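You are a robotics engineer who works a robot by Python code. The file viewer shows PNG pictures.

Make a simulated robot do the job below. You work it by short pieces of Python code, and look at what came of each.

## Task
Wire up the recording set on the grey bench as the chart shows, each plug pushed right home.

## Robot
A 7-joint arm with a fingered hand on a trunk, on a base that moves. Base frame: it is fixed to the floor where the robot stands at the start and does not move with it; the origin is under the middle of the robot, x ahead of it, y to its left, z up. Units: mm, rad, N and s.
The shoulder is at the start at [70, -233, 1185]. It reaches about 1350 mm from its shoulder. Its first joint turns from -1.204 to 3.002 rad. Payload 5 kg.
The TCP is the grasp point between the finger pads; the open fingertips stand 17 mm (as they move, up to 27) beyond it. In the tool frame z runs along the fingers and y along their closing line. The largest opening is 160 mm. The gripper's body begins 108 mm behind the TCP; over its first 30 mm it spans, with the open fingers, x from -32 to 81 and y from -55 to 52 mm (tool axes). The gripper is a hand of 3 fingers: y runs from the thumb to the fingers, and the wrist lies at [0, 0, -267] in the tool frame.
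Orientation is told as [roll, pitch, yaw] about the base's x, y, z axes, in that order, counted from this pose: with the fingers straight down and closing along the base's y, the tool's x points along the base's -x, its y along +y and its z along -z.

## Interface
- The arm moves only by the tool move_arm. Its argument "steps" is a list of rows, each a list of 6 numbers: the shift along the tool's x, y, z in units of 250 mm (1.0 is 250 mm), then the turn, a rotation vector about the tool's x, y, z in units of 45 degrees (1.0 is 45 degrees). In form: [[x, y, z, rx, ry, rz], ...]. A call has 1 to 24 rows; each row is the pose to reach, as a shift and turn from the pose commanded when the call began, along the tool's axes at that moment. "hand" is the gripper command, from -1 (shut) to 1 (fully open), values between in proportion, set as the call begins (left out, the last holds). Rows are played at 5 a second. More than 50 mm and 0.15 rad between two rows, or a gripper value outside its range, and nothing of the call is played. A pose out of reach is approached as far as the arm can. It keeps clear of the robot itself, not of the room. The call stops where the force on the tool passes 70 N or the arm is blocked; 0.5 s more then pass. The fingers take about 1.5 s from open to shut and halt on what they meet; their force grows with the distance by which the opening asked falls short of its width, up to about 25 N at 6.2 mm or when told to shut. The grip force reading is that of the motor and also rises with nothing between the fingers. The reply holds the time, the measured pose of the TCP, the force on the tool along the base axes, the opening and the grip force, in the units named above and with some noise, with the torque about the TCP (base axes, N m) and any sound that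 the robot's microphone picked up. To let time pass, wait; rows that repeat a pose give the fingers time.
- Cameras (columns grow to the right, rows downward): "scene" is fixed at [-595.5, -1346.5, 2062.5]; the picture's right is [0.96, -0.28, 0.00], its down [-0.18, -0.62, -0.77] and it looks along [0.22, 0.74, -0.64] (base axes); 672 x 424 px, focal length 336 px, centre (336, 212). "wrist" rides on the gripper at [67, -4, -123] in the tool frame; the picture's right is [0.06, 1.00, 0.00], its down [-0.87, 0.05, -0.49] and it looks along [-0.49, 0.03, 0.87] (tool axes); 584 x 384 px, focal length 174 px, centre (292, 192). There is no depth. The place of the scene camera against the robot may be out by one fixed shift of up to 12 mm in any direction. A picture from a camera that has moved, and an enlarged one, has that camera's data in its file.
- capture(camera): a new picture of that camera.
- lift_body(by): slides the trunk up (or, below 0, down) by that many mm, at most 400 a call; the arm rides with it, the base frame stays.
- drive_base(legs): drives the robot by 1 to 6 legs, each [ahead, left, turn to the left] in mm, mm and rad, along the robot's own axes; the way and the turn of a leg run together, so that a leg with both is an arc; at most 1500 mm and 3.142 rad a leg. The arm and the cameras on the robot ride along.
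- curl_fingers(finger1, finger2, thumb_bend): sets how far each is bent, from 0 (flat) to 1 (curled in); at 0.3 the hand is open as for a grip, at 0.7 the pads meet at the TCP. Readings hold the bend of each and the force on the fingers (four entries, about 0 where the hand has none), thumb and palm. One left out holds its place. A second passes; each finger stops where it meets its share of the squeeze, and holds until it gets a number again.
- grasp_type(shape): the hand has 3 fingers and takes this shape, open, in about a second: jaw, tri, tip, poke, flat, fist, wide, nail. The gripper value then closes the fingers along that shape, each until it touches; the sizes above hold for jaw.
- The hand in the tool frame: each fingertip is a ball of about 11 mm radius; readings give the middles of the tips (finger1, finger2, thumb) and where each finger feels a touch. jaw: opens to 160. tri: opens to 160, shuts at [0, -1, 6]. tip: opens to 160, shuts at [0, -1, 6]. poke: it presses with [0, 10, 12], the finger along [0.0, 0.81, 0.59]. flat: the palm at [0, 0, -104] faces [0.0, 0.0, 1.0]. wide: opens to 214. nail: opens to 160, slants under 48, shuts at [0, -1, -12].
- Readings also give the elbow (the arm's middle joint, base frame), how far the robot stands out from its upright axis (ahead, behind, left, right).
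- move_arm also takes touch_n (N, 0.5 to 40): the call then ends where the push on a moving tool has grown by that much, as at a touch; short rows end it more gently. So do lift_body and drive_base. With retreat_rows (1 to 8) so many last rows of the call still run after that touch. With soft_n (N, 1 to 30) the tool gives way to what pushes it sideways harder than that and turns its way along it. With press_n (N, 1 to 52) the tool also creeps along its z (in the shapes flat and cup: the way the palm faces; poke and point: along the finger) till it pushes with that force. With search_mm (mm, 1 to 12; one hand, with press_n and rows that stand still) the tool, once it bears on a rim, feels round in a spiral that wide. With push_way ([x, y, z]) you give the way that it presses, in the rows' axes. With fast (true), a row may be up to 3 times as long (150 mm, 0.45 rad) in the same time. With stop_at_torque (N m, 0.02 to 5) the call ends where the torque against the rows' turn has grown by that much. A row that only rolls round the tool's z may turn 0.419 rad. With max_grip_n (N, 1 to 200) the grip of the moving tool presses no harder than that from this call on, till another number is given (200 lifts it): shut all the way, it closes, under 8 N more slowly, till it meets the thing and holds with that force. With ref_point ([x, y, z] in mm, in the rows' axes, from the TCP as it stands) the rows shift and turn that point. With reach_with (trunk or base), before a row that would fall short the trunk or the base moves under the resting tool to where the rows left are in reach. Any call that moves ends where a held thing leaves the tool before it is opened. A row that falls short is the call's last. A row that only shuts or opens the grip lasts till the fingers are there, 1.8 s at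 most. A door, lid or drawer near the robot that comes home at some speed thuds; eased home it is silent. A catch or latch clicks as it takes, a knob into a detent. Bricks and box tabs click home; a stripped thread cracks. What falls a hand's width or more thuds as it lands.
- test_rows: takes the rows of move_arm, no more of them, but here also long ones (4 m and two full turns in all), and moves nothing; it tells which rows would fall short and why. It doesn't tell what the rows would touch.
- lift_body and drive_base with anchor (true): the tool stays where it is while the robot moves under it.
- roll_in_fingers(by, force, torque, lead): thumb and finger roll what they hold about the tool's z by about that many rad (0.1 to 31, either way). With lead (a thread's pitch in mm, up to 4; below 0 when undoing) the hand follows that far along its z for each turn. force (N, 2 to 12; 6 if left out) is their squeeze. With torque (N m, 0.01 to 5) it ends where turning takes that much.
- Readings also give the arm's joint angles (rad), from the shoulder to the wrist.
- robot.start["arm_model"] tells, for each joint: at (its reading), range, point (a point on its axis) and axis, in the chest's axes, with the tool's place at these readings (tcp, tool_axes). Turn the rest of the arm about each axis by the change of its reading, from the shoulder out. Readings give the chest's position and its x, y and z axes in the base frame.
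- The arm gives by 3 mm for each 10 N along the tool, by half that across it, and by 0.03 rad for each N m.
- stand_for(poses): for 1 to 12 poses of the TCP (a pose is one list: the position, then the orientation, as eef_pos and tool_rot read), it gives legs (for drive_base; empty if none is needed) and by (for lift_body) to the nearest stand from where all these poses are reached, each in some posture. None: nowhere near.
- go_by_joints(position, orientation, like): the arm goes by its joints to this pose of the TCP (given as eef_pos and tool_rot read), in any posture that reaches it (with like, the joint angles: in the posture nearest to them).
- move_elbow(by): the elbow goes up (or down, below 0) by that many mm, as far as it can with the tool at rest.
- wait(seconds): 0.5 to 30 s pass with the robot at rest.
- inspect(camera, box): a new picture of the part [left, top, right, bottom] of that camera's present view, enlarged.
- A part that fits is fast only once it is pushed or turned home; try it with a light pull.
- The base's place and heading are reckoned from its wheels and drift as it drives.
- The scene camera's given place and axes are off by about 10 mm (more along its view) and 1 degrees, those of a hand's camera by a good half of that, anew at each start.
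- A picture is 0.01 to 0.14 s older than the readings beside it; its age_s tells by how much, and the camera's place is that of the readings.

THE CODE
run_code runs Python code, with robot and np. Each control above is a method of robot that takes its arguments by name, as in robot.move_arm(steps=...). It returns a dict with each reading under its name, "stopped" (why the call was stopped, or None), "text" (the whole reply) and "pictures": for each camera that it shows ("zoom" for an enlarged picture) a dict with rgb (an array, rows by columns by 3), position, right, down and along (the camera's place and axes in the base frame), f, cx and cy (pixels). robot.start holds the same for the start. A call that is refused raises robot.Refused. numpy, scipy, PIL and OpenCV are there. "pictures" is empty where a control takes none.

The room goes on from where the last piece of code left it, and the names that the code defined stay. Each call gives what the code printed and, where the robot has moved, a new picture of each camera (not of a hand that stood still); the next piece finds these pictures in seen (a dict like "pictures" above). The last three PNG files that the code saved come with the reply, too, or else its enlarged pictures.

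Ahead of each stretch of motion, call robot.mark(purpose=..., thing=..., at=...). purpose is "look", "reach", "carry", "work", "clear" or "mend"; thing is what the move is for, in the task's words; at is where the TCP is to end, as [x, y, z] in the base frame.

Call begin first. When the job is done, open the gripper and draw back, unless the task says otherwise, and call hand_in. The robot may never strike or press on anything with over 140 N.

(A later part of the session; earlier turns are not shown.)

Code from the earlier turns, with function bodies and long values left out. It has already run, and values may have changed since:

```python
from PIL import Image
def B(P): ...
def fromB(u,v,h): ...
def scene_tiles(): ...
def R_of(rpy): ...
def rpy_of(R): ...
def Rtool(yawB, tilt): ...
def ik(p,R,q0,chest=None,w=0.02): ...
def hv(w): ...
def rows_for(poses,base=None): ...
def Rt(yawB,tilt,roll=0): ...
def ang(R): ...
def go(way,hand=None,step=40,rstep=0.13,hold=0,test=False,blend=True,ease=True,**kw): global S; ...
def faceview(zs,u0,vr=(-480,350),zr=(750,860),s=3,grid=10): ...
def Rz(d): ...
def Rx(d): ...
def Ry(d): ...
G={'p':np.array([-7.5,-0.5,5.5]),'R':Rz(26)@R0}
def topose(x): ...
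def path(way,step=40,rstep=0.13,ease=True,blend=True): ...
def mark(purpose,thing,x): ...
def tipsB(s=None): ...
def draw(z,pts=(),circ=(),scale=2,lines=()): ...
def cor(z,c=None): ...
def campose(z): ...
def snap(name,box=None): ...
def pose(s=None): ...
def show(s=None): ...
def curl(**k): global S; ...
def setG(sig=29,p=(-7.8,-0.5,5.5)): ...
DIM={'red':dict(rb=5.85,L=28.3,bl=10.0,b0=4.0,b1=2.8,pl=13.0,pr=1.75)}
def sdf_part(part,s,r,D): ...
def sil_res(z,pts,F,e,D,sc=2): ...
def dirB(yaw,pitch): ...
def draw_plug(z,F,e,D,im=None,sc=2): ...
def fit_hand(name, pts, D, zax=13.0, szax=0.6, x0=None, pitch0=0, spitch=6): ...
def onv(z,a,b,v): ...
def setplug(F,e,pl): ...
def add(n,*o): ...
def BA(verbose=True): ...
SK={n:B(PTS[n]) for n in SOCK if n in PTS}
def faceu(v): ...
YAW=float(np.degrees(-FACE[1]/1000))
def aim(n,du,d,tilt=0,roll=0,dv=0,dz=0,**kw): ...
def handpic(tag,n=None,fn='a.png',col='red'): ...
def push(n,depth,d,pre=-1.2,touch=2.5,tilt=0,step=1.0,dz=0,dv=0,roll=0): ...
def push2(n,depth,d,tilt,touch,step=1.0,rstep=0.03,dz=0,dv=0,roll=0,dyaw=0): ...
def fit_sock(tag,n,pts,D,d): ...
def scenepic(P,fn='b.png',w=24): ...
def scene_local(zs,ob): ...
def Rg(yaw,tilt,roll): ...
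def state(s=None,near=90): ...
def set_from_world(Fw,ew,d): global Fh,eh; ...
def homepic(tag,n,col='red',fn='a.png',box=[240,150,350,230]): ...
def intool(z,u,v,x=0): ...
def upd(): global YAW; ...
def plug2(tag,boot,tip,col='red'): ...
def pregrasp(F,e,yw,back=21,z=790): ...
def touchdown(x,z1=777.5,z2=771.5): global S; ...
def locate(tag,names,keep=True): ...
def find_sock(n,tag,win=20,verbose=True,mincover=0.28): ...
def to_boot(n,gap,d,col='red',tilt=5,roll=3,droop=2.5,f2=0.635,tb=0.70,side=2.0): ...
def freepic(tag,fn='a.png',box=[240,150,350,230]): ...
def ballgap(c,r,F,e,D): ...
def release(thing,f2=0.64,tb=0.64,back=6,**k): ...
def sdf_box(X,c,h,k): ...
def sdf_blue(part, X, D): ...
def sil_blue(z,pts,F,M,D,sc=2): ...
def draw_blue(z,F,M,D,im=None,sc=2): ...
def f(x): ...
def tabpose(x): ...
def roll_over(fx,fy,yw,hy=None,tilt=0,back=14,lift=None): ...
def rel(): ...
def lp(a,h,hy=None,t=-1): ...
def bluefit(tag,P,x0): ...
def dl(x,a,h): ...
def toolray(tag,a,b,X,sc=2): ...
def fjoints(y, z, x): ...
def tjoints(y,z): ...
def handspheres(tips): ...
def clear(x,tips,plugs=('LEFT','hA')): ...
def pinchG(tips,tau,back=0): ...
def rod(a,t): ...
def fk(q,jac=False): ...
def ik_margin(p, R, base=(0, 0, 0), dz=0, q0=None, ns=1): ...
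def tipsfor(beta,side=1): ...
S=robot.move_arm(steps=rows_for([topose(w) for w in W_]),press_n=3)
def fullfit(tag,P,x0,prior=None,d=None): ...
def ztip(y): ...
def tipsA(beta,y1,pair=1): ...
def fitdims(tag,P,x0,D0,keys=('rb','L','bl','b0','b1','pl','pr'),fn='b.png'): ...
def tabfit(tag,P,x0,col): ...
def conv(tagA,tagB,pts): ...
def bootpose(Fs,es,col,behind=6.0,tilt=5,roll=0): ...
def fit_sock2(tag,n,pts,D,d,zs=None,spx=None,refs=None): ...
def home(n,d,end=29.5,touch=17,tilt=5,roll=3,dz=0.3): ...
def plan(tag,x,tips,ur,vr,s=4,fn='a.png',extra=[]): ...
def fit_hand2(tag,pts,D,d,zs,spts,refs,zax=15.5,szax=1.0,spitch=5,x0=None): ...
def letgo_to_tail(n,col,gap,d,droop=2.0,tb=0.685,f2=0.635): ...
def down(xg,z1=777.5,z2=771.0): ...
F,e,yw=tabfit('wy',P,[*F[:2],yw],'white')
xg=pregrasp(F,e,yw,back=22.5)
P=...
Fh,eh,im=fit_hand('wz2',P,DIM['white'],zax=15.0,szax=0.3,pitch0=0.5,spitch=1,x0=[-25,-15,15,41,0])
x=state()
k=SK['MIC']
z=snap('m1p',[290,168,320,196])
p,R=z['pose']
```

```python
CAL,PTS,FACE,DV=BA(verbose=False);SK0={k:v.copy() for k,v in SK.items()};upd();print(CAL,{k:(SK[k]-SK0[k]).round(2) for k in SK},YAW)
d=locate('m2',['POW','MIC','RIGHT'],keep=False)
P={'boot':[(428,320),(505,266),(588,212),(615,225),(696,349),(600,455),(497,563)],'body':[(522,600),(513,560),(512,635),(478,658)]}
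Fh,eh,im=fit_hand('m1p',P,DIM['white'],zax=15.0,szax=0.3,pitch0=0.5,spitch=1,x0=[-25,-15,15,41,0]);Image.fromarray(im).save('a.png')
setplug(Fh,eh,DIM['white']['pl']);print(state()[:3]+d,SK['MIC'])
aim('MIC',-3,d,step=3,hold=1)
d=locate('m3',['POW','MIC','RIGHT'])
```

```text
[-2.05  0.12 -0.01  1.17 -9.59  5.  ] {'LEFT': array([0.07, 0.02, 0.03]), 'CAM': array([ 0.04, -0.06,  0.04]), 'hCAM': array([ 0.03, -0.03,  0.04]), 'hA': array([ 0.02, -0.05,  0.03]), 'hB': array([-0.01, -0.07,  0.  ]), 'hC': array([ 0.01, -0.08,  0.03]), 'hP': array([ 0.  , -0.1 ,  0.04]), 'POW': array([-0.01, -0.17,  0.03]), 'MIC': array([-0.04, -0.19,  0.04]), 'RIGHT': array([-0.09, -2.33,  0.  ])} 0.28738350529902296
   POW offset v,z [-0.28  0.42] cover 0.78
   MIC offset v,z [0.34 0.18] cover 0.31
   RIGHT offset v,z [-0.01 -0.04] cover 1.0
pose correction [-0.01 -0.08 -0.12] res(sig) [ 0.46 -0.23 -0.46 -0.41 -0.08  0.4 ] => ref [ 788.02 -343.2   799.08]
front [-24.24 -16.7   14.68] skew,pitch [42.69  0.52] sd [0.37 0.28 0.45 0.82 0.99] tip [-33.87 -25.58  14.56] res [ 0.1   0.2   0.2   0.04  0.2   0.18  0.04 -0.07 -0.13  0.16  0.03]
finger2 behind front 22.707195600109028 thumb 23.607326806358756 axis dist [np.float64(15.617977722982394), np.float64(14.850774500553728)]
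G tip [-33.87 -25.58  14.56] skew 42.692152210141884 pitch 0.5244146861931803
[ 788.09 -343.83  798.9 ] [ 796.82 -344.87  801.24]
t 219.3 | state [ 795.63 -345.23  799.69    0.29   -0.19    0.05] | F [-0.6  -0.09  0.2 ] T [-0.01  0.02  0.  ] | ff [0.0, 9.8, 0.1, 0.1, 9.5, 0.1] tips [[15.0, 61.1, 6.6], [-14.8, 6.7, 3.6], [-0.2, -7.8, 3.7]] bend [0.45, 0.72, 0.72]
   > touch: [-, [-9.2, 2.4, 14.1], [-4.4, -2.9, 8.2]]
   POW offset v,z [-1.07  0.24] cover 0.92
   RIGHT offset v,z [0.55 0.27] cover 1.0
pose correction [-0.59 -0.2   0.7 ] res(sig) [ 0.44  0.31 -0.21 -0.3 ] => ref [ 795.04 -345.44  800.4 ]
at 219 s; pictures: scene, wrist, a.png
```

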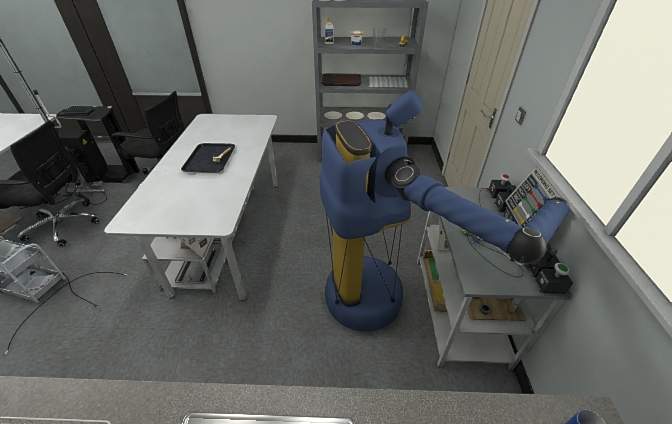

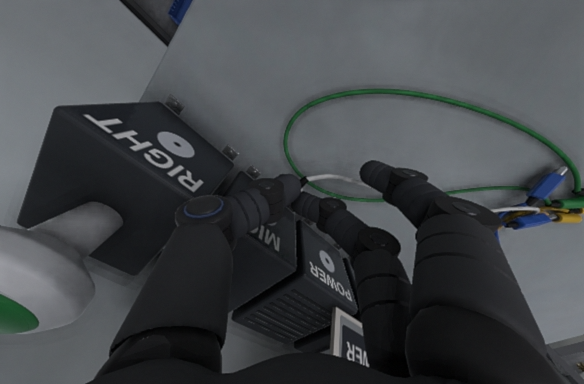

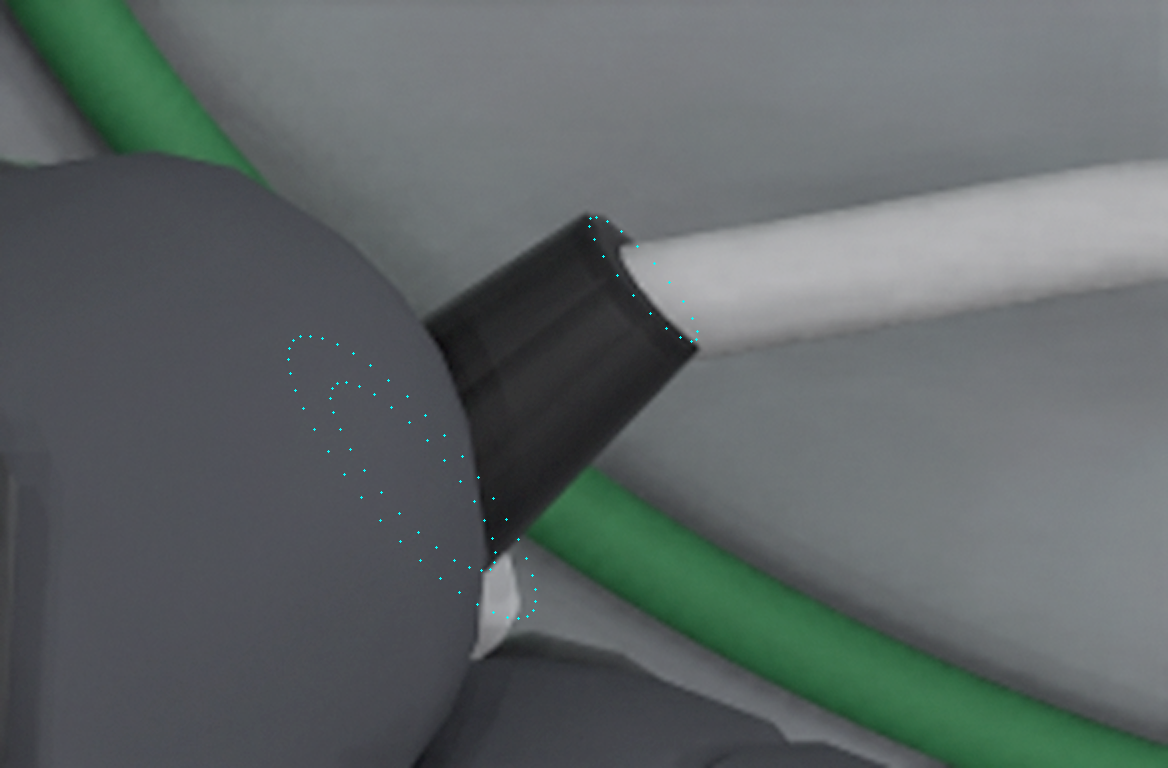

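```python
mark('work','white plug into MIC',[SK['MIC'][0]+6,SK['MIC'][1],801,0,0,0])
push('MIC',6.5,d,pre=-1.0,touch=3.2,step=1.0,dz=0.2)
d=locate('m4',['POW','RIGHT'])
z=snap('m4p',[290,168,320,196]);p,R=z['pose'];Image.fromarray(draw_plug(cor(z),p+R@Fh,R@eh,DIM['white'])).save('a.png')
```

```text
t 221.5 | state [ 801.19 -345.04  800.02    0.32    0.28   -0.37] | F [-2.12  0.99 -0.2 ] T [ 0.02  0.03 -0.01] | ff [0.0, 9.2, 0.0, 0.1, 7.7, 0.1] tips [[15.0, 61.1, 6.6], [-14.8, 6.7, 3.6], [-0.2, -7.8, 3.7]] bend [0.45, 0.72, 0.72]
   > touch: [-, [-8.8, 2.9, 14.3], [-3.9, -4.1, 8.2]]
   > stopped in row 8: the force on the tool changed by as much as was asked; the commanded pose now lies on the row's line, as far along as the tool got
   POW offset v,z [-0.16 -0.32] cover 0.81
   RIGHT offset v,z [ 0.57 -0.65] cover 1.0
pose correction [-0.15 -0.45  0.76] res(sig) [ 0.47  0.03 -0.44 -0.02] => ref [ 801.04 -345.48  800.78]
at 222 s; pictures: scene, wrist, a.png
```

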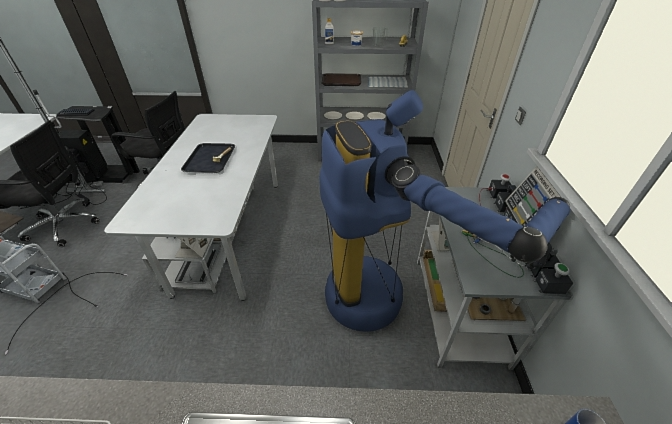

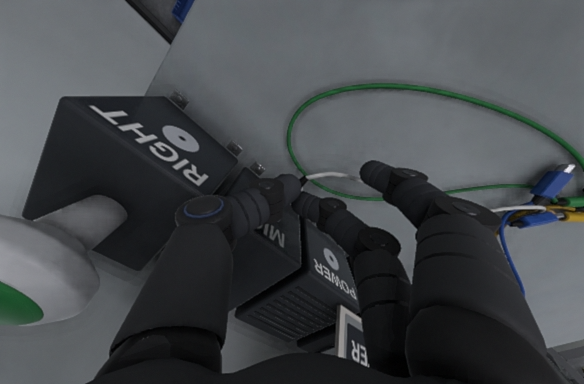

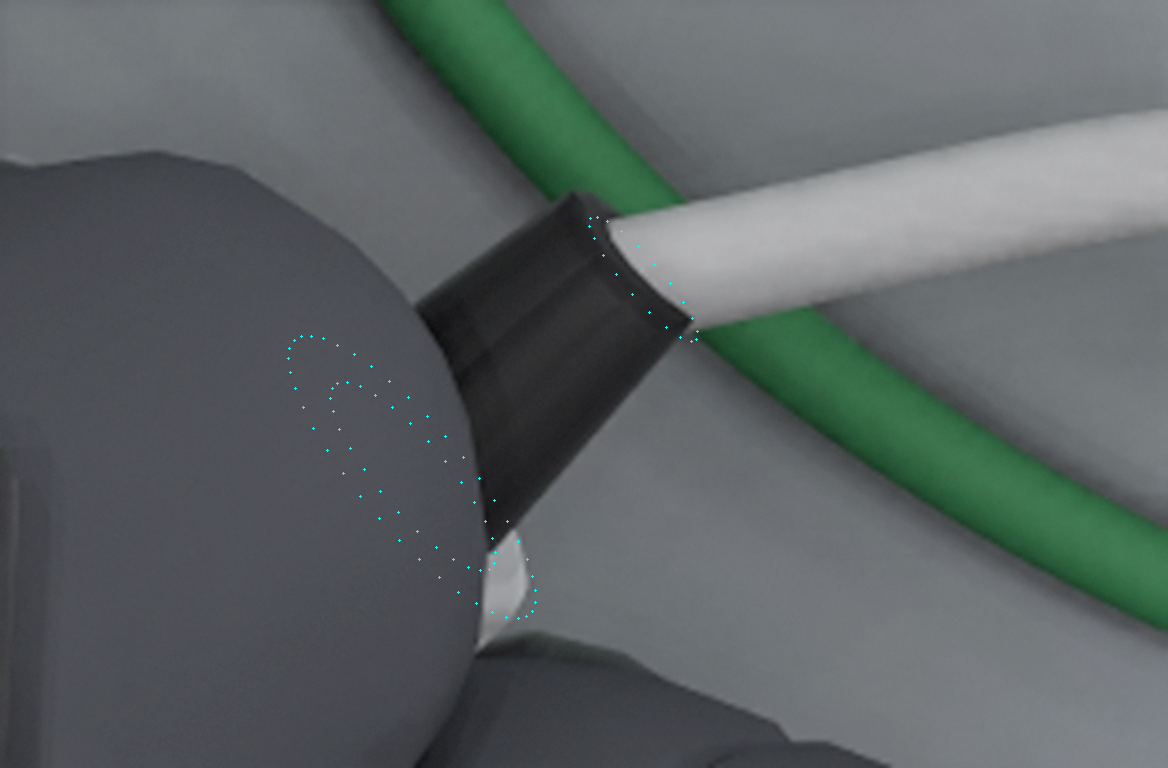

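```python
G['p']=Fh-22.5*eh;x=state();print(x)
go([[x[0]+3.4,x[1]+0.2,x[2]+0.2,x[3]-2.5,x[4]+2.5,x[5]]],step=1.2,ease=False,touch_n=5.5)
z=snap('m5p',[290,168,320,196]);p,R=z['pose'];Image.fromarray(draw_plug(cor(z),p+R@Fh,R@eh,DIM['white'])).save('a.png')
```

```text
[ 765.59 -345.24  799.85    0.32    0.28   -0.37]
t 222.8 | state [ 767.42 -345.2   800.83   -1.95    2.48   -0.19] | F [-2.62  0.61 -0.1 ] T [0.01 0.07 0.06] | ff [0.0, 9.6, 0.1, 0.0, 9.2, 0.0] tips [[15.0, 61.1, 6.6], [-14.8, 6.7, 3.6], [-0.2, -7.8, 3.7]] bend [0.45, 0.72, 0.72]
   > touch: [-, [-8.8, 2.9, 13.5], [-4.4, -3.8, 10.5]]
at 223 s; pictures: scene, wrist, a.png
```

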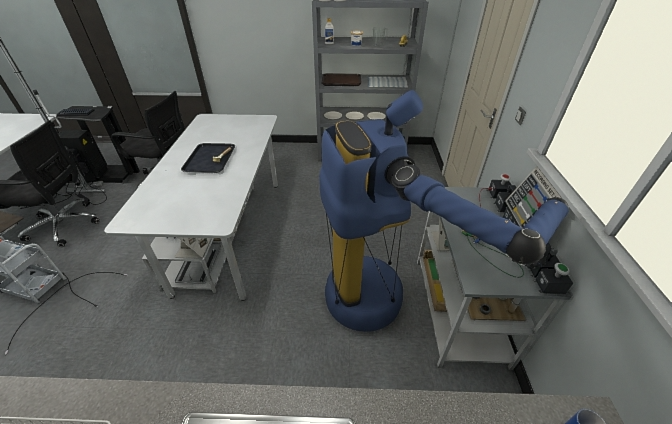

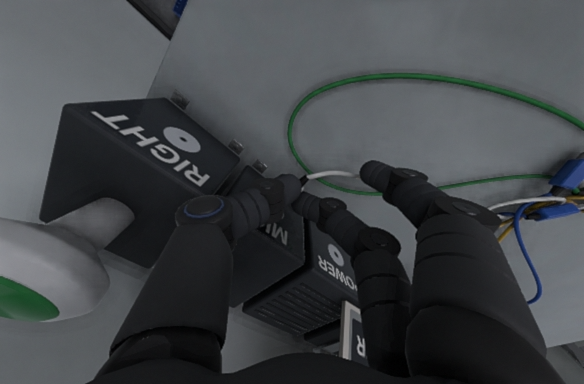

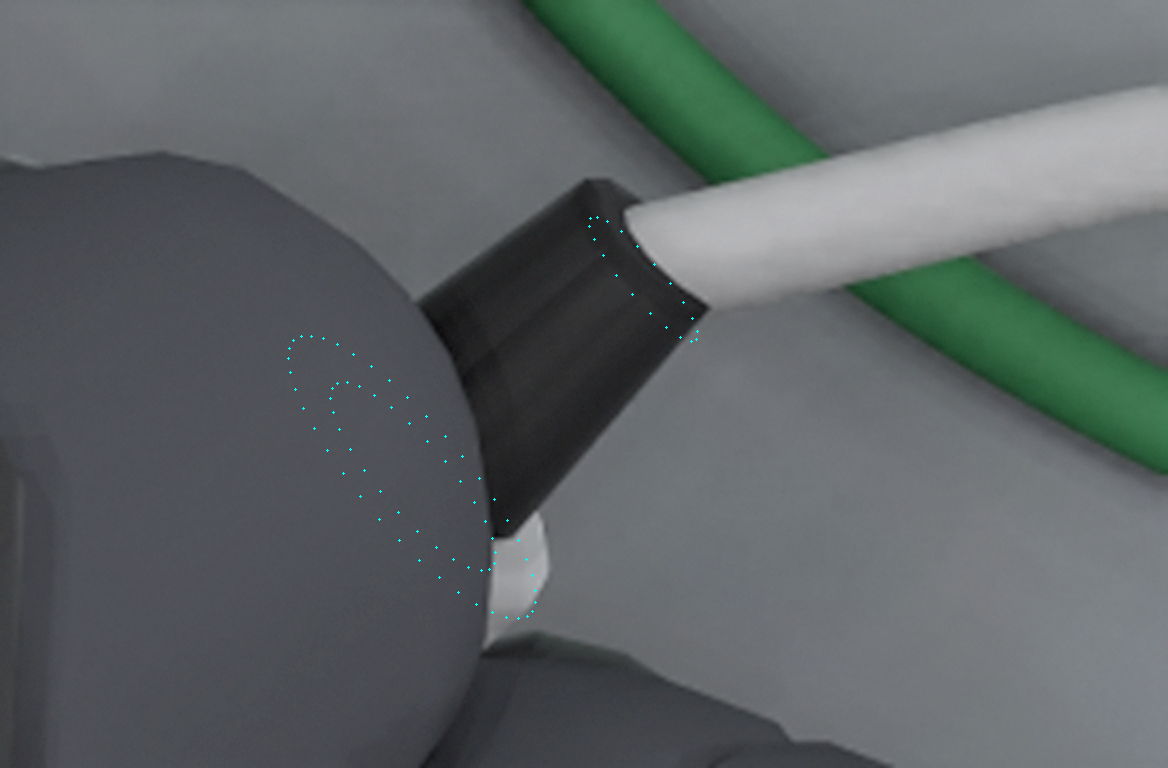

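```python
def letgo_to_tail(n,col,gap,d,zg=794.5):
    curl(finger2=0.615,thumb_bend=0.705)
    setG(33,(-7.5,-1.0,5.0));x=state();k=SK[n]-d
    u=k[0]-gap-DIM[col]['L']-6.0
    go([[x[0]-0.5,x[1]-6.5,x[2]+1,x[3]-1,x[4]+1,x[5]],[u-1,k[1]-7,x[2]-2,YAW+1,4,1],[u-1,k[1]-6.5,zg+2,YAW,5,1],[u-1,k[1]-5.5,zg,YAW,5,1]],step=5,hold=1)
letgo_to_tail('MIC','white',8.3,d)
d=locate('m6',['POW','MIC','RIGHT'])
z=snap('m6p',[240,150,350,230]);Image.fromarray(draw(z)).save('a.png')
zs=scenepic([770,SK['MIC'][1],800],'b.png',w=14)
```

```text
t 224.0 | state [ 768.18 -345.71  801.12   -2.06    2.57   -0.19] | F [ 0.38 -0.19 -0.2 ] T [-0.01 -0.01  0.02] | ff [0.0, 0.0, 0.0, 0.0, 0.0, 0.0] tips [[15.0, 61.1, 6.6], [-15.3, 27.6, 5.6], [0.2, -10.6, 2.9]] bend [0.45, 0.62, 0.7]
   > mean force: [-0.91, 0.67, 0.13]
t 225.9 | state [ 753.83 -348.86  795.4     0.18    5.1     0.88] | F [-0.41 -0.03  0.9 ] T [ 0.05  0.02 -0.03] | ff [0.0, 0.1, 0.1, 0.1, 0.0, 0.0] tips [[15.0, 61.1, 6.6], [-15.3, 27.6, 5.6], [0.2, -10.6, 2.9]] bend [0.45, 0.61, 0.7]
   POW offset v,z [-0.43  0.82] cover 1.0
   MIC offset v,z [0.08 0.76] cover 0.67
   RIGHT offset v,z [0.34 0.75] cover 1.0
pose correction [-0.4  -0.18 -0.33] res(sig) [ 0.17 -0.12 -0.15 -0.13  0.01 -0.06] => ref [ 753.43 -349.04  795.07]
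at 227 s; pictures: scene, wrist, a.png, b.png
```

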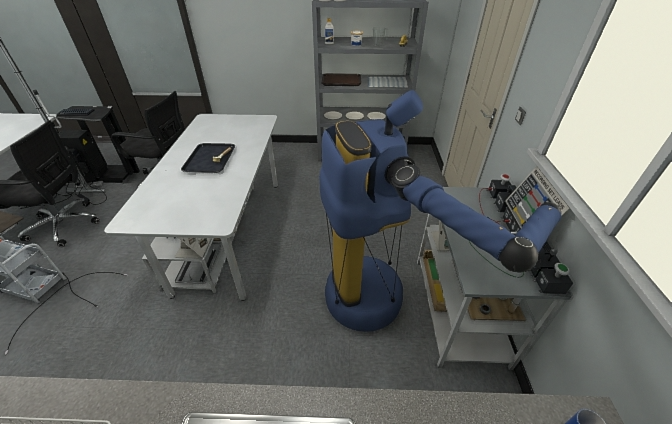

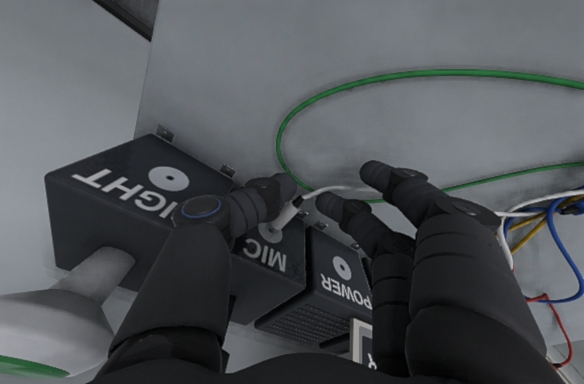

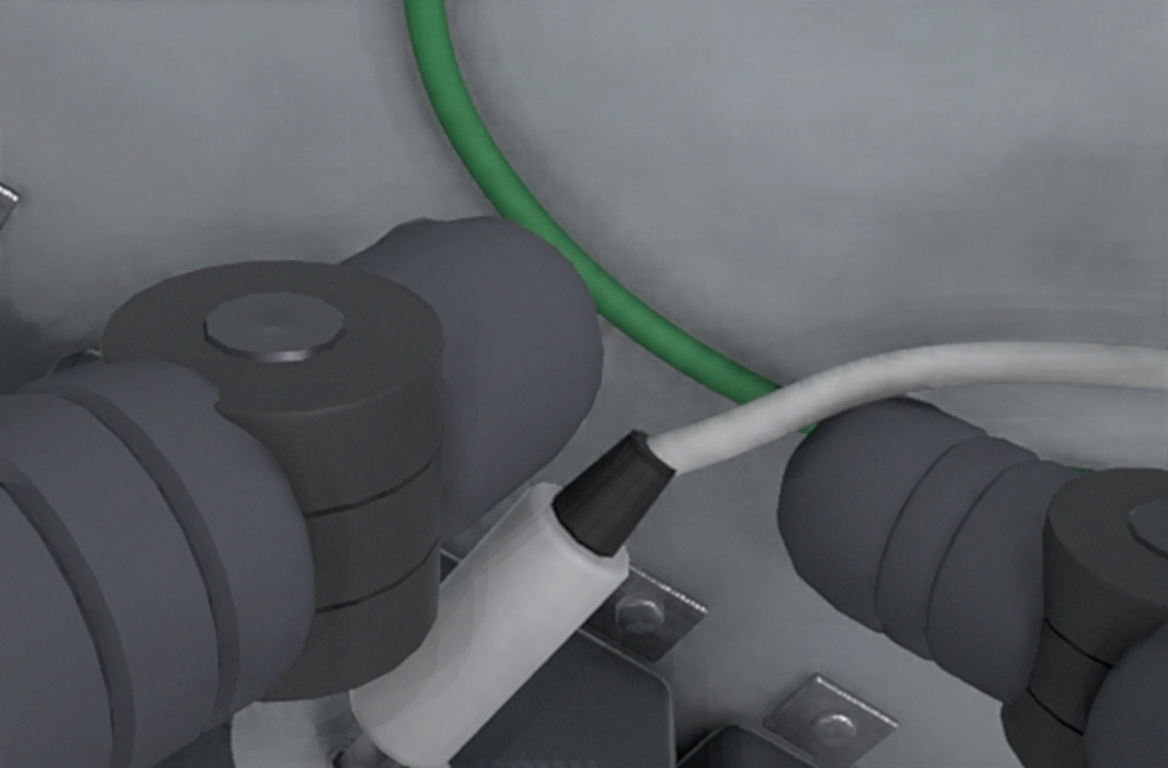

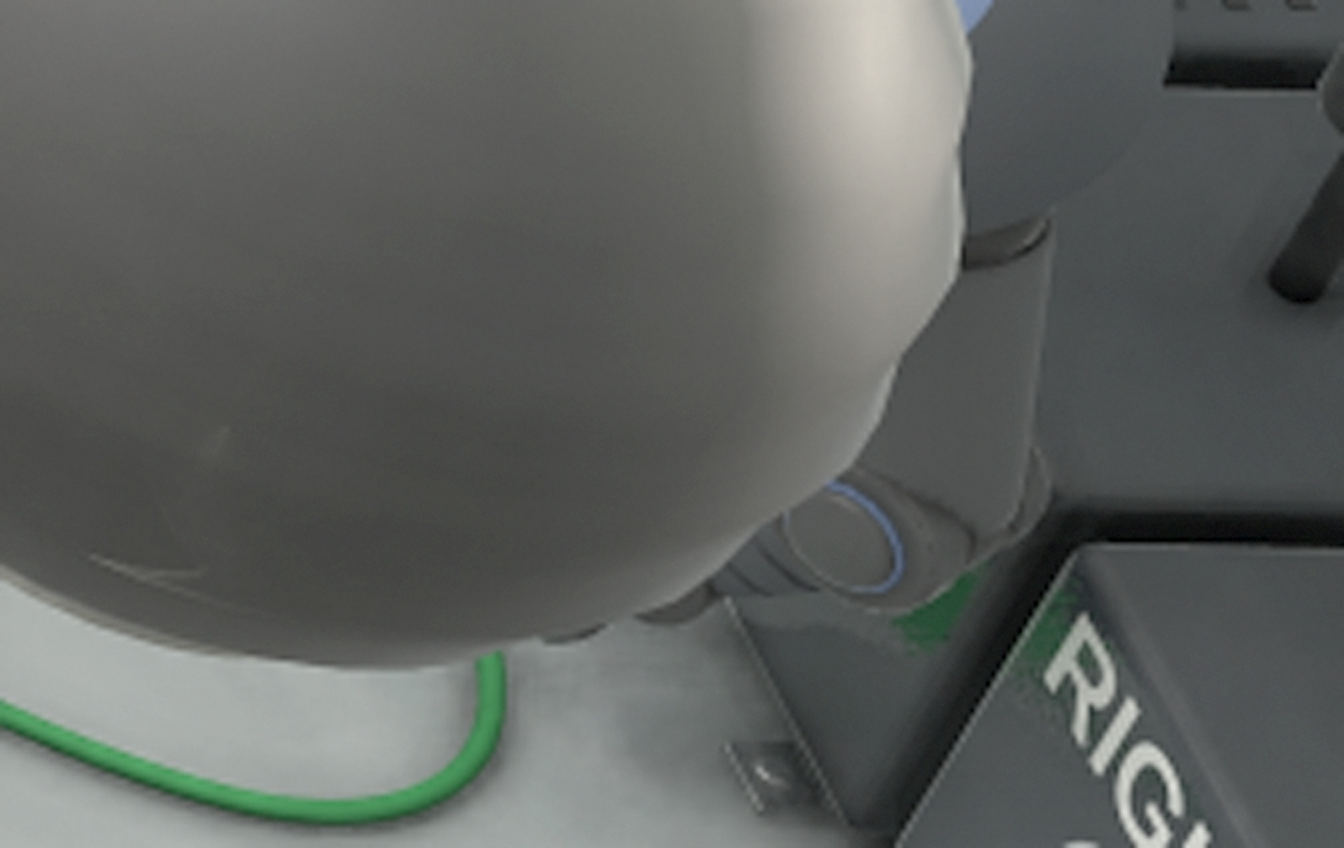

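```python
P={'body':[(531,487),(480,545),(442,588),(628,572),(540,666),(452,760),(351,697),(360,730)],'boot':[(570,485),(636,431),(675,472),(630,535)]}
Fs,es,im=fit_sock2('m6p','MIC',P,DIM['white'],d);Image.fromarray(im).save('b.png')
xq=bootpose(Fs,es,'white',behind=5.5,roll=1);print(np.array(xq),state()[:3]+d)
xq[2]=min(xq[2]-1.0,795.0)
xq[:3]=np.array(xq[:3])-d
go([xq],step=3,ease=False,hold=1)
curl(finger2=0.725,thumb_bend=0.725)
Image.fromarray(draw(snap('m7',[240,150,350,230]))).save('a.png')
```

```text
gap,yaw,pitch [ 7.58 -3.26  7.09] res [ 1.4 -0.2 -1.1  0.6  0.9  2.9 -0.2  1.4 -0.4  1.1 -0.3 -0.3  0.7]
[ 755.72 -342.73  796.12    0.29    5.      1.  ] [ 753.43 -349.04  795.07]
t 232.0 | state [ 754.43 -343.04  793.64    0.29    5.1     0.82] | F [ 0.19 -0.57 -0.4 ] T [ 0.03 -0.03  0.02] | ff [0.1, 0.0, 0.1, 0.1, 0.5, 0.0] tips [[15.0, 61.1, 6.6], [-15.3, 27.6, 5.6], [-0.1, -13.1, 4.7]] bend [0.45, 0.61, 0.7]
   > touch: [-, -, [-9.8, -7.5, 3.2]]
t 233.3 | state [ 755.57 -342.44  793.35    0.25    5.15    0.87] | F [-2.97  1.34 -0.6 ] T [-0.03  0.04  0.05] | ff [0.0, 3.2, 0.0, 0.1, 0.1, 0.0] tips [[15.0, 61.1, 6.6], [-15.4, 5.4, 2.6], [0.6, -12.0, 6.4]] bend [0.45, 0.72, 0.7]
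   > mean force: [-0.67, -0.1, -0.03]
   > touch: [-, [-14.5, -1.8, -2.4], -]
at 233 s; pictures: scene, wrist, b.png, a.png
```

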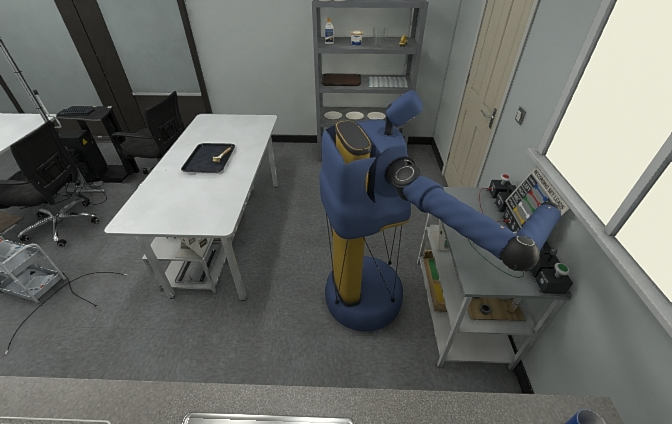

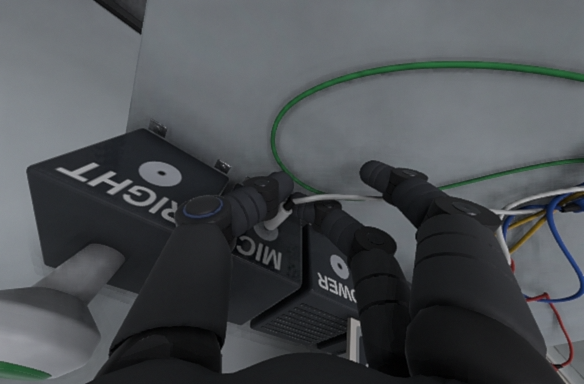

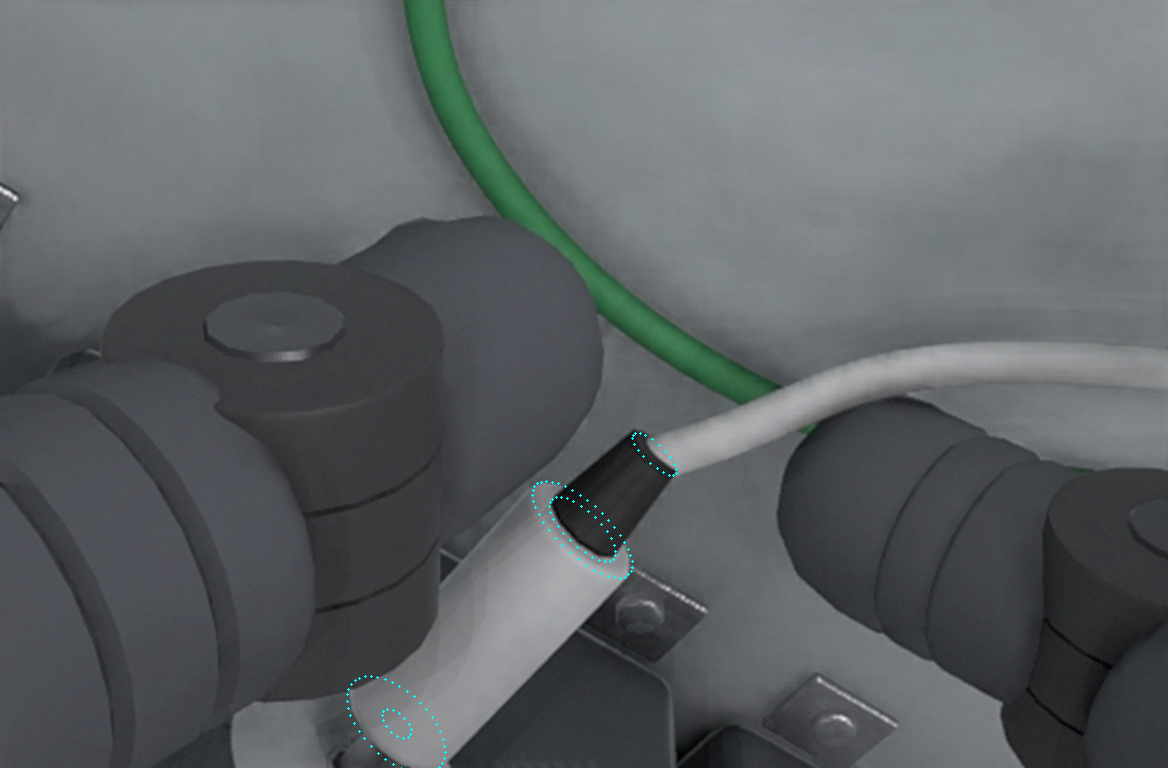

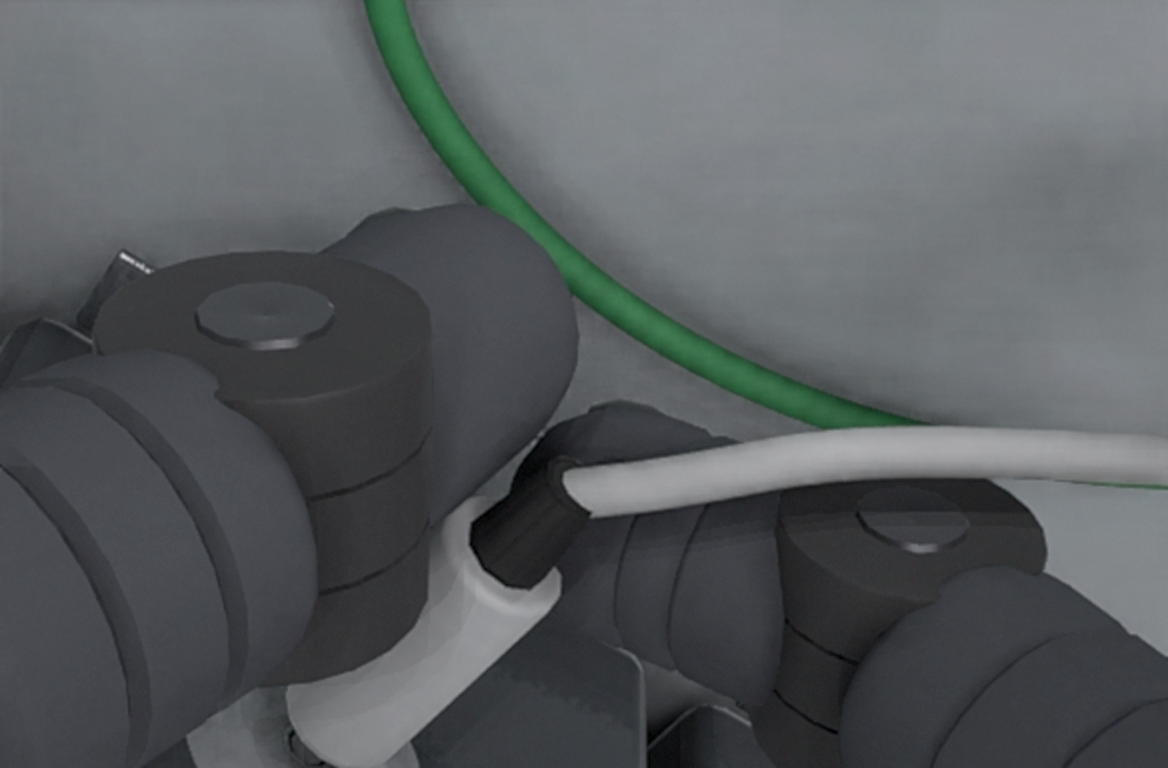

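```python
d=locate('m8',['POW','MIC','RIGHT'],keep=False)
P={'body':[(560,598),(480,672),(390,760),(288,705),(300,738),(443,518),(478,497)],'boot':[(592,513),(557,565),(549,463),(510,494)]}
Fs,es,im=fit_sock2('m7','MIC',P,DIM['white'],d);Image.fromarray(im).save('b.png')
print(np.array(bootpose(Fs,es,'white',behind=0)),tipsB()+d)
```

```text
POW offset v,z [-0.    0.36] cover 1.0
   MIC offset v,z [0.75 0.15] cover 0.53
   RIGHT offset v,z [1.33 0.2 ] cover 1.0
pose correction [-0.59 -0.96  0.4 ] res(sig) [ 0.38 -0.15 -0.1   0.07 -0.43 -0.21] => ref [ 754.97 -343.4   793.75]
gap,yaw,pitch [ 5.94 -0.4  -5.22] res [ 1.6  0.7  3.3 -0.1  0.8  0.6 -0.1 -1.3  0.7  1.2 -0.2 -0.5]
[ 762.63 -344.81  804.37    0.29    5.      0.  ] [[ 702.46 -303.71  788.04]
 [ 757.84 -333.76  796.57]
 [ 754.36 -357.02  792.08]]
at 235 s; pictures: b.png
```

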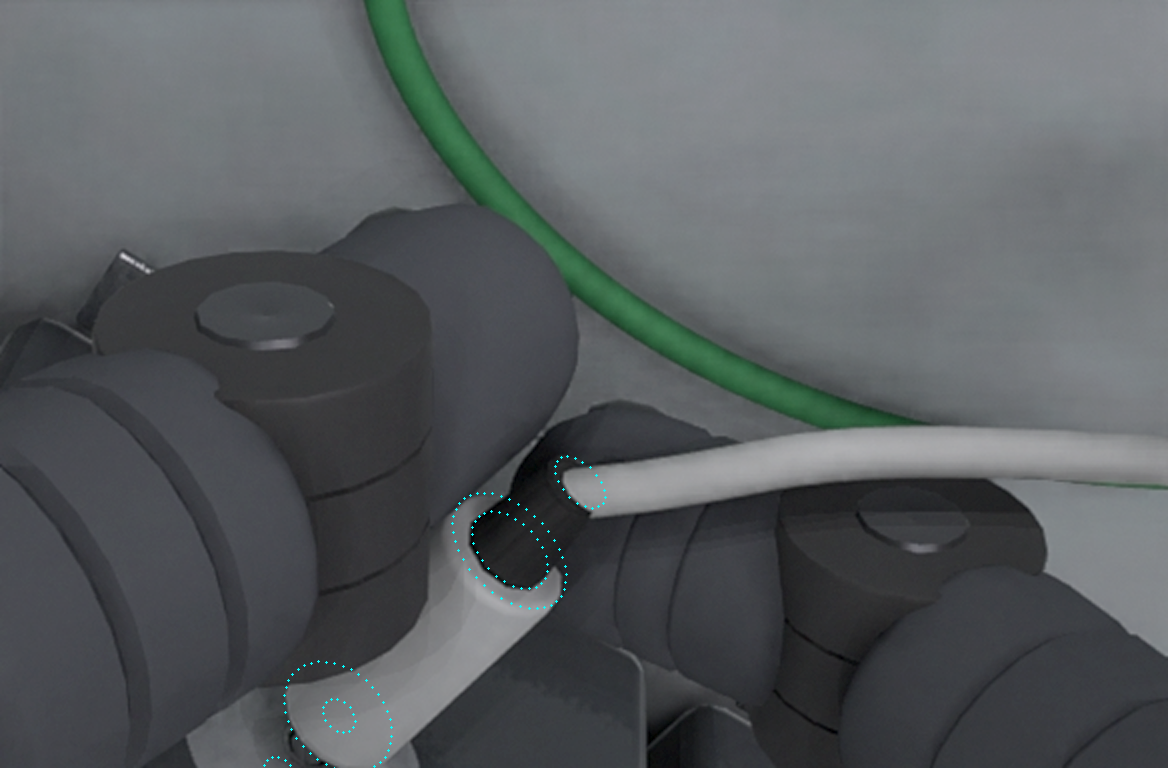

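```python
curl(finger2=0.705,thumb_bend=0.715)
x=state();k=SK['MIC']-d
go([[x[0]-0.5,k[1]+0.3,797.0-d[2],YAW,5,0]],step=2,ease=False,hold=1)
d=locate('m9',['POW','MIC','RIGHT'],keep=False)
homepic('m9p','MIC',col='white',fn='a.png');print(tipsB()+d)
```

```text
t 235.9 | state [ 755.36 -343.89  793.97    0.28    5.1     0.98] | F [ 0.69 -0.82  0.3 ] T [ 0.    0.   -0.02] | ff [0.0, 0.1, 0.0, 0.0, 1.1, 0.0] tips [[15.0, 61.1, 6.6], [-14.9, 11.0, 5.9], [-0.2, -7.6, 4.2]] bend [0.45, 0.7, 0.71]
   > mean force: [-0.3, -0.11, -0.12]
   > touch: [-, -, [-9.3, -5.2, -0.2]]
t 236.9 | state [ 753.57 -341.22  795.85    0.21    5.      0.09] | F [ 0.09 -0.28 -0.2 ] T [ 0.03 -0.01  0.01] | ff [0.1, 0.0, 0.0, 0.0, 0.4, 0.0] tips [[15.0, 61.1, 6.6], [-14.5, 10.2, 5.6], [0.7, -11.9, 4.0]] bend [0.45, 0.7, 0.7]
   > touch: [-, -, [-10.9, -9.3, 0.4]]
   > stopped in row 3: the held thing left the tool; the commanded pose is now the measured one
   POW offset v,z [ 2.44 -1.68] cover 0.61
   MIC offset v,z [ 2.2  -1.45] cover 0.53
   RIGHT offset v,z [ 0.91 -1.28] cover 0.69
pose correction [ 0.86 -1.32  0.42] res(sig) [ 0.01  0.56 -1.16 -0.36  0.11 -0.  ] => ref [ 754.43 -342.54  796.28]
[[ 701.93 -302.9   790.16]
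 [ 754.21 -329.33  795.68]
 [ 753.46 -356.15  797.17]]
at 237 s; pictures: scene, wrist, a.png
```

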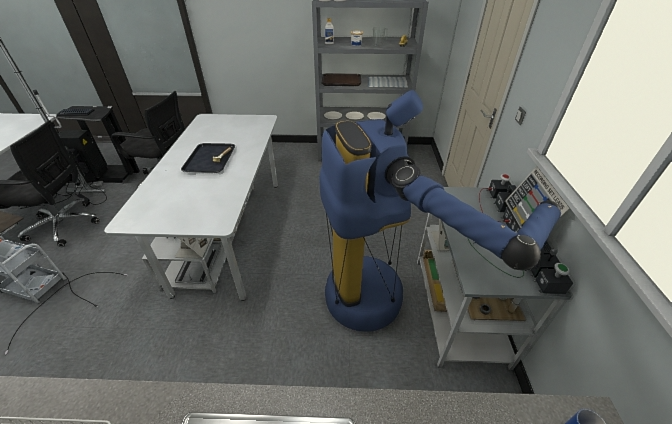

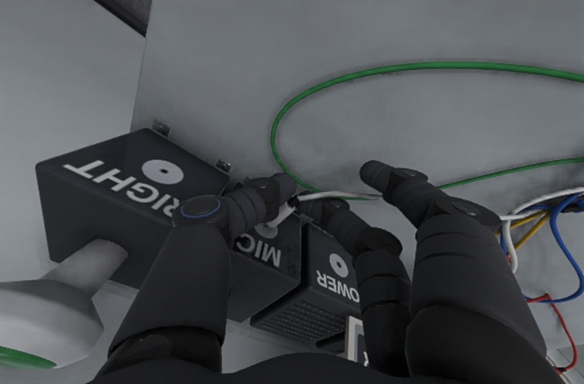

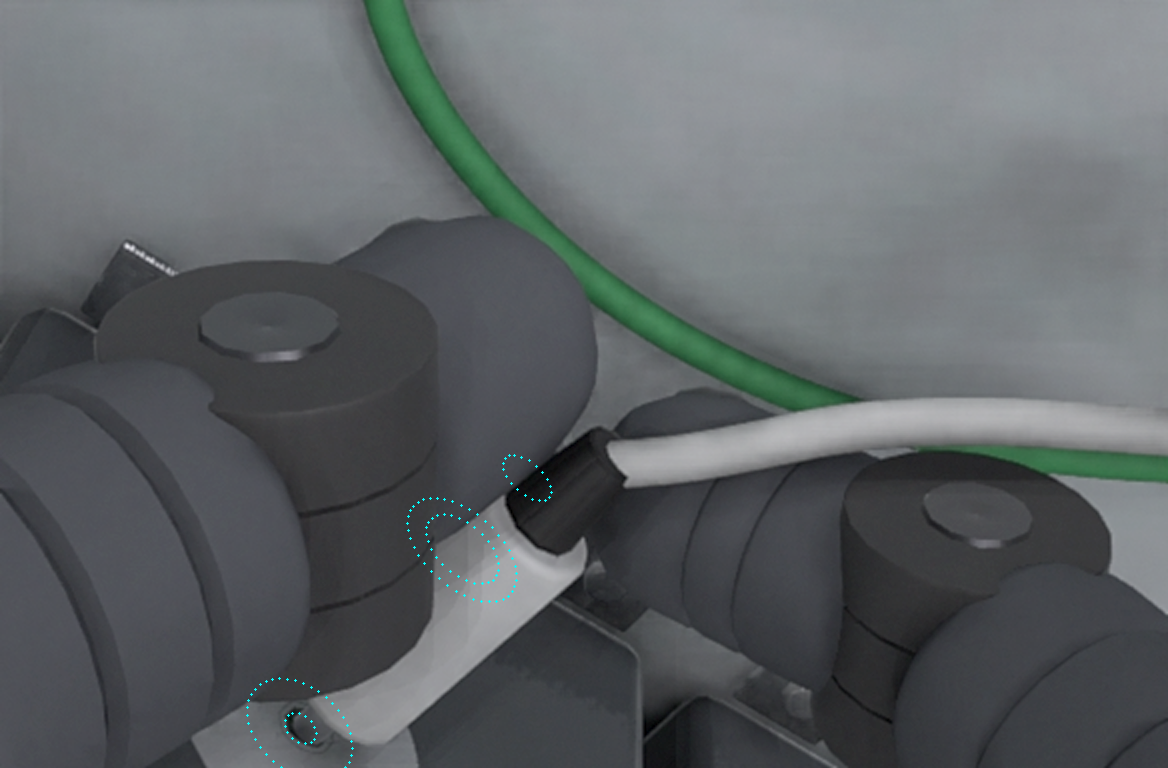

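```python
curl(finger2=0.73,thumb_bend=0.725)
k=SK['MIC']-d;x=state()
go([[x[0]+2.5,k[1]+0.6,797.6-d[2],YAW,5,0.5],[k[0]-30.3,k[1],798.0-d[2],YAW,5,0.5]],step=2.5,ease=False,blend=False,touch_n=17)
d=locate('m10',['POW','RIGHT'],keep=False)
homepic('m10p','MIC',col='white',fn='a.png')
```

```text
t 238.0 | state [ 752.76 -341.94  795.88    0.3     4.89    0.18] | F [-4.27  0.8  -0.3 ] T [-0.01  0.04  0.09] | ff [0.0, 7.2, 0.0, 0.0, 3.2, 0.1] tips [[15.0, 61.1, 6.6], [-14.5, 5.0, 1.6], [0.4, -8.1, 3.5]] bend [0.45, 0.73, 0.7]
   > mean force: [-0.45, 0.6, -0.01]
   > touch: [-, [-16.3, -1.9, -1.2], [-6.6, -3.6, -2.9]]
t 239.9 | state [ 766.04 -343.23  795.29    0.47    5.03    0.6 ] | F [-3.32 -0.47 -2.7 ] T [ 0.    0.03 -0.02] | ff [0.1, 4.8, 0.0, 0.1, 3.4, 0.0] tips [[15.0, 61.1, 6.6], [-14.9, 8.5, 4.1], [-0.2, -9.2, 5.4]] bend [0.45, 0.71, 0.7]
   > touch: [-, [-13.0, 2.6, -2.5], [-5.9, -4.6, -2.9]]
   POW offset v,z [ 2.71 -0.69] cover 0.72
   RIGHT offset v,z [ 1.3 -0.7] cover 0.69
pose correction [ 0.66 -1.5  -0.13] res(sig) [-0.53 -0.16 -0.39 -0.07] => ref [ 766.7  -344.73  795.15]
at 240 s; pictures: scene, wrist, a.png
```

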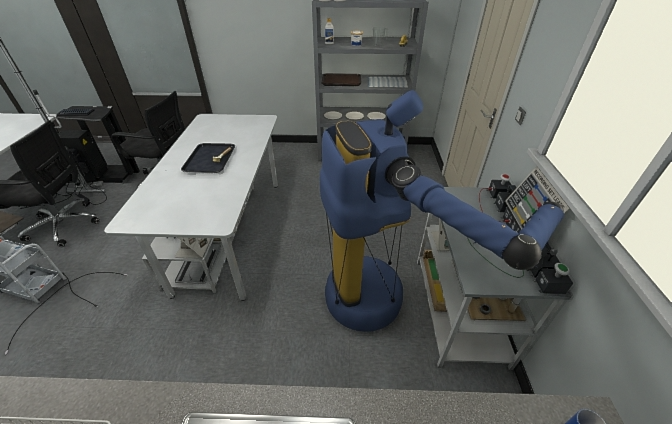

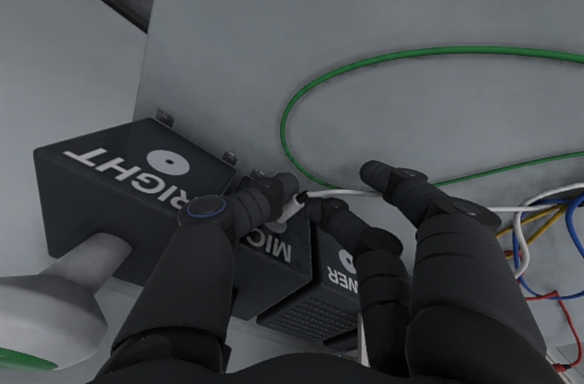

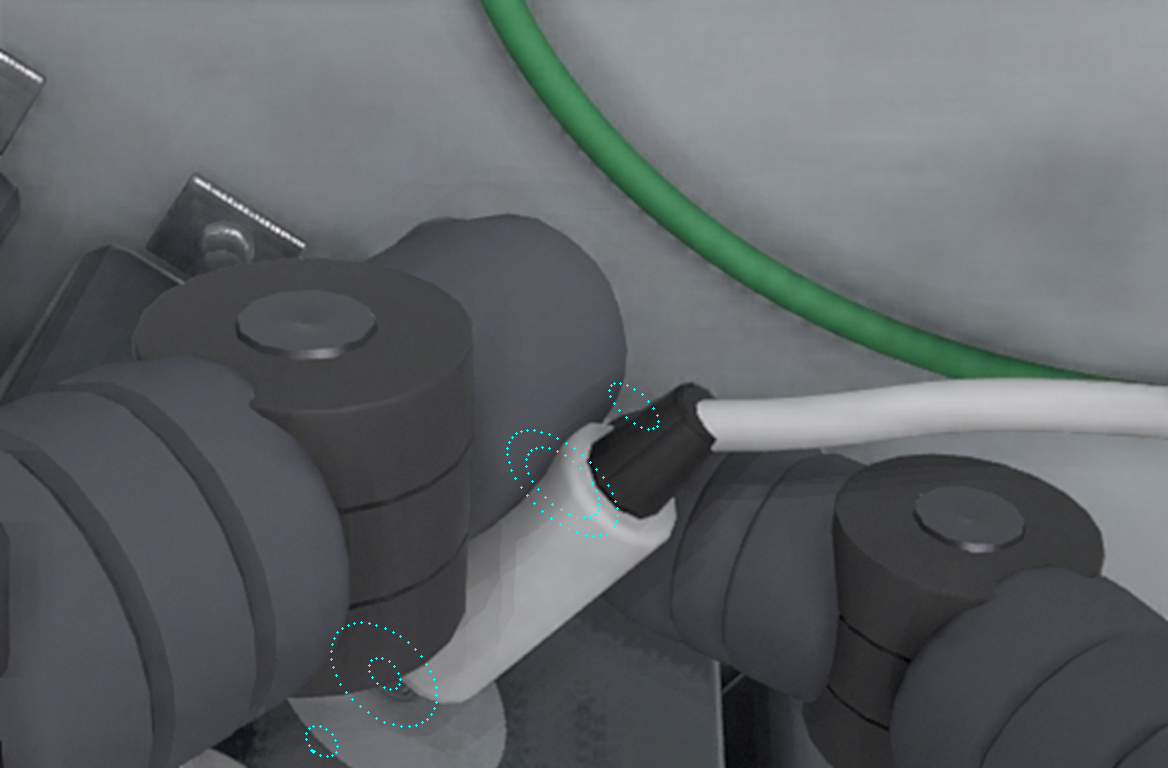

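```python
mark('mend','white plug into MIC',[SK['MIC'][0]-30,SK['MIC'][1],799,0,0,0])
curl(finger2=0.655,thumb_bend=0.675)
k=SK['MIC']-d;x=state()
go([[k[0]-40.5,k[1]-1,x[2]+1,YAW,6,0],[k[0]-40.5,k[1],798.0-d[2],YAW,6,0]],step=5,hold=2)
d=locate('m11',['POW','MIC','RIGHT'],keep=False)
homepic('m11p','MIC',col='white',fn='a.png');print(tipsB()+d)
```

```text
t 241.2 | state [ 767.1  -344.1   797.07    0.41    5.34    0.72] | F [-0.19  0.25  1.1 ] T [ 0.02 -0.05  0.03] | ff [0.1, 0.0, 0.0, 0.0, 0.0, 0.0] tips [[15.0, 61.1, 6.6], [-14.5, 21.1, 6.3], [0.6, -17.3, 4.6]] bend [0.45, 0.65, 0.68]
   > mean force: [-0.86, 0.13, -0.85]
t 242.2 | state [ 755.73 -342.42  799.79    0.37    5.81    0.24] | F [0.6  0.09 0.8 ] T [ 0.02 -0.02  0.01] | ff [0.1, 0.0, 0.0, 0.1, 0.0, 0.0] tips [[15.0, 61.1, 6.6], [-14.5, 21.1, 6.3], [0.2, -17.9, 4.9]] bend [0.45, 0.65, 0.67]
   > mean force: [0.23, -0.08, 0.2]
   POW offset v,z [ 1.17 -0.73] cover 0.67
   MIC offset v,z [ 1.02 -0.63] cover 0.53
   RIGHT offset v,z [ 0.25 -0.56] cover 1.0
pose correction [ 0.5  -0.5   0.03] res(sig) [-0.02  0.23 -0.67 -0.24  0.14  0.07] => ref [ 756.23 -342.92  799.83]
[[ 703.72 -303.4   793.07]
 [ 750.09 -320.6   798.  ]
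 [ 759.07 -361.27  800.13]]
at 242 s; pictures: scene, wrist, a.png
```

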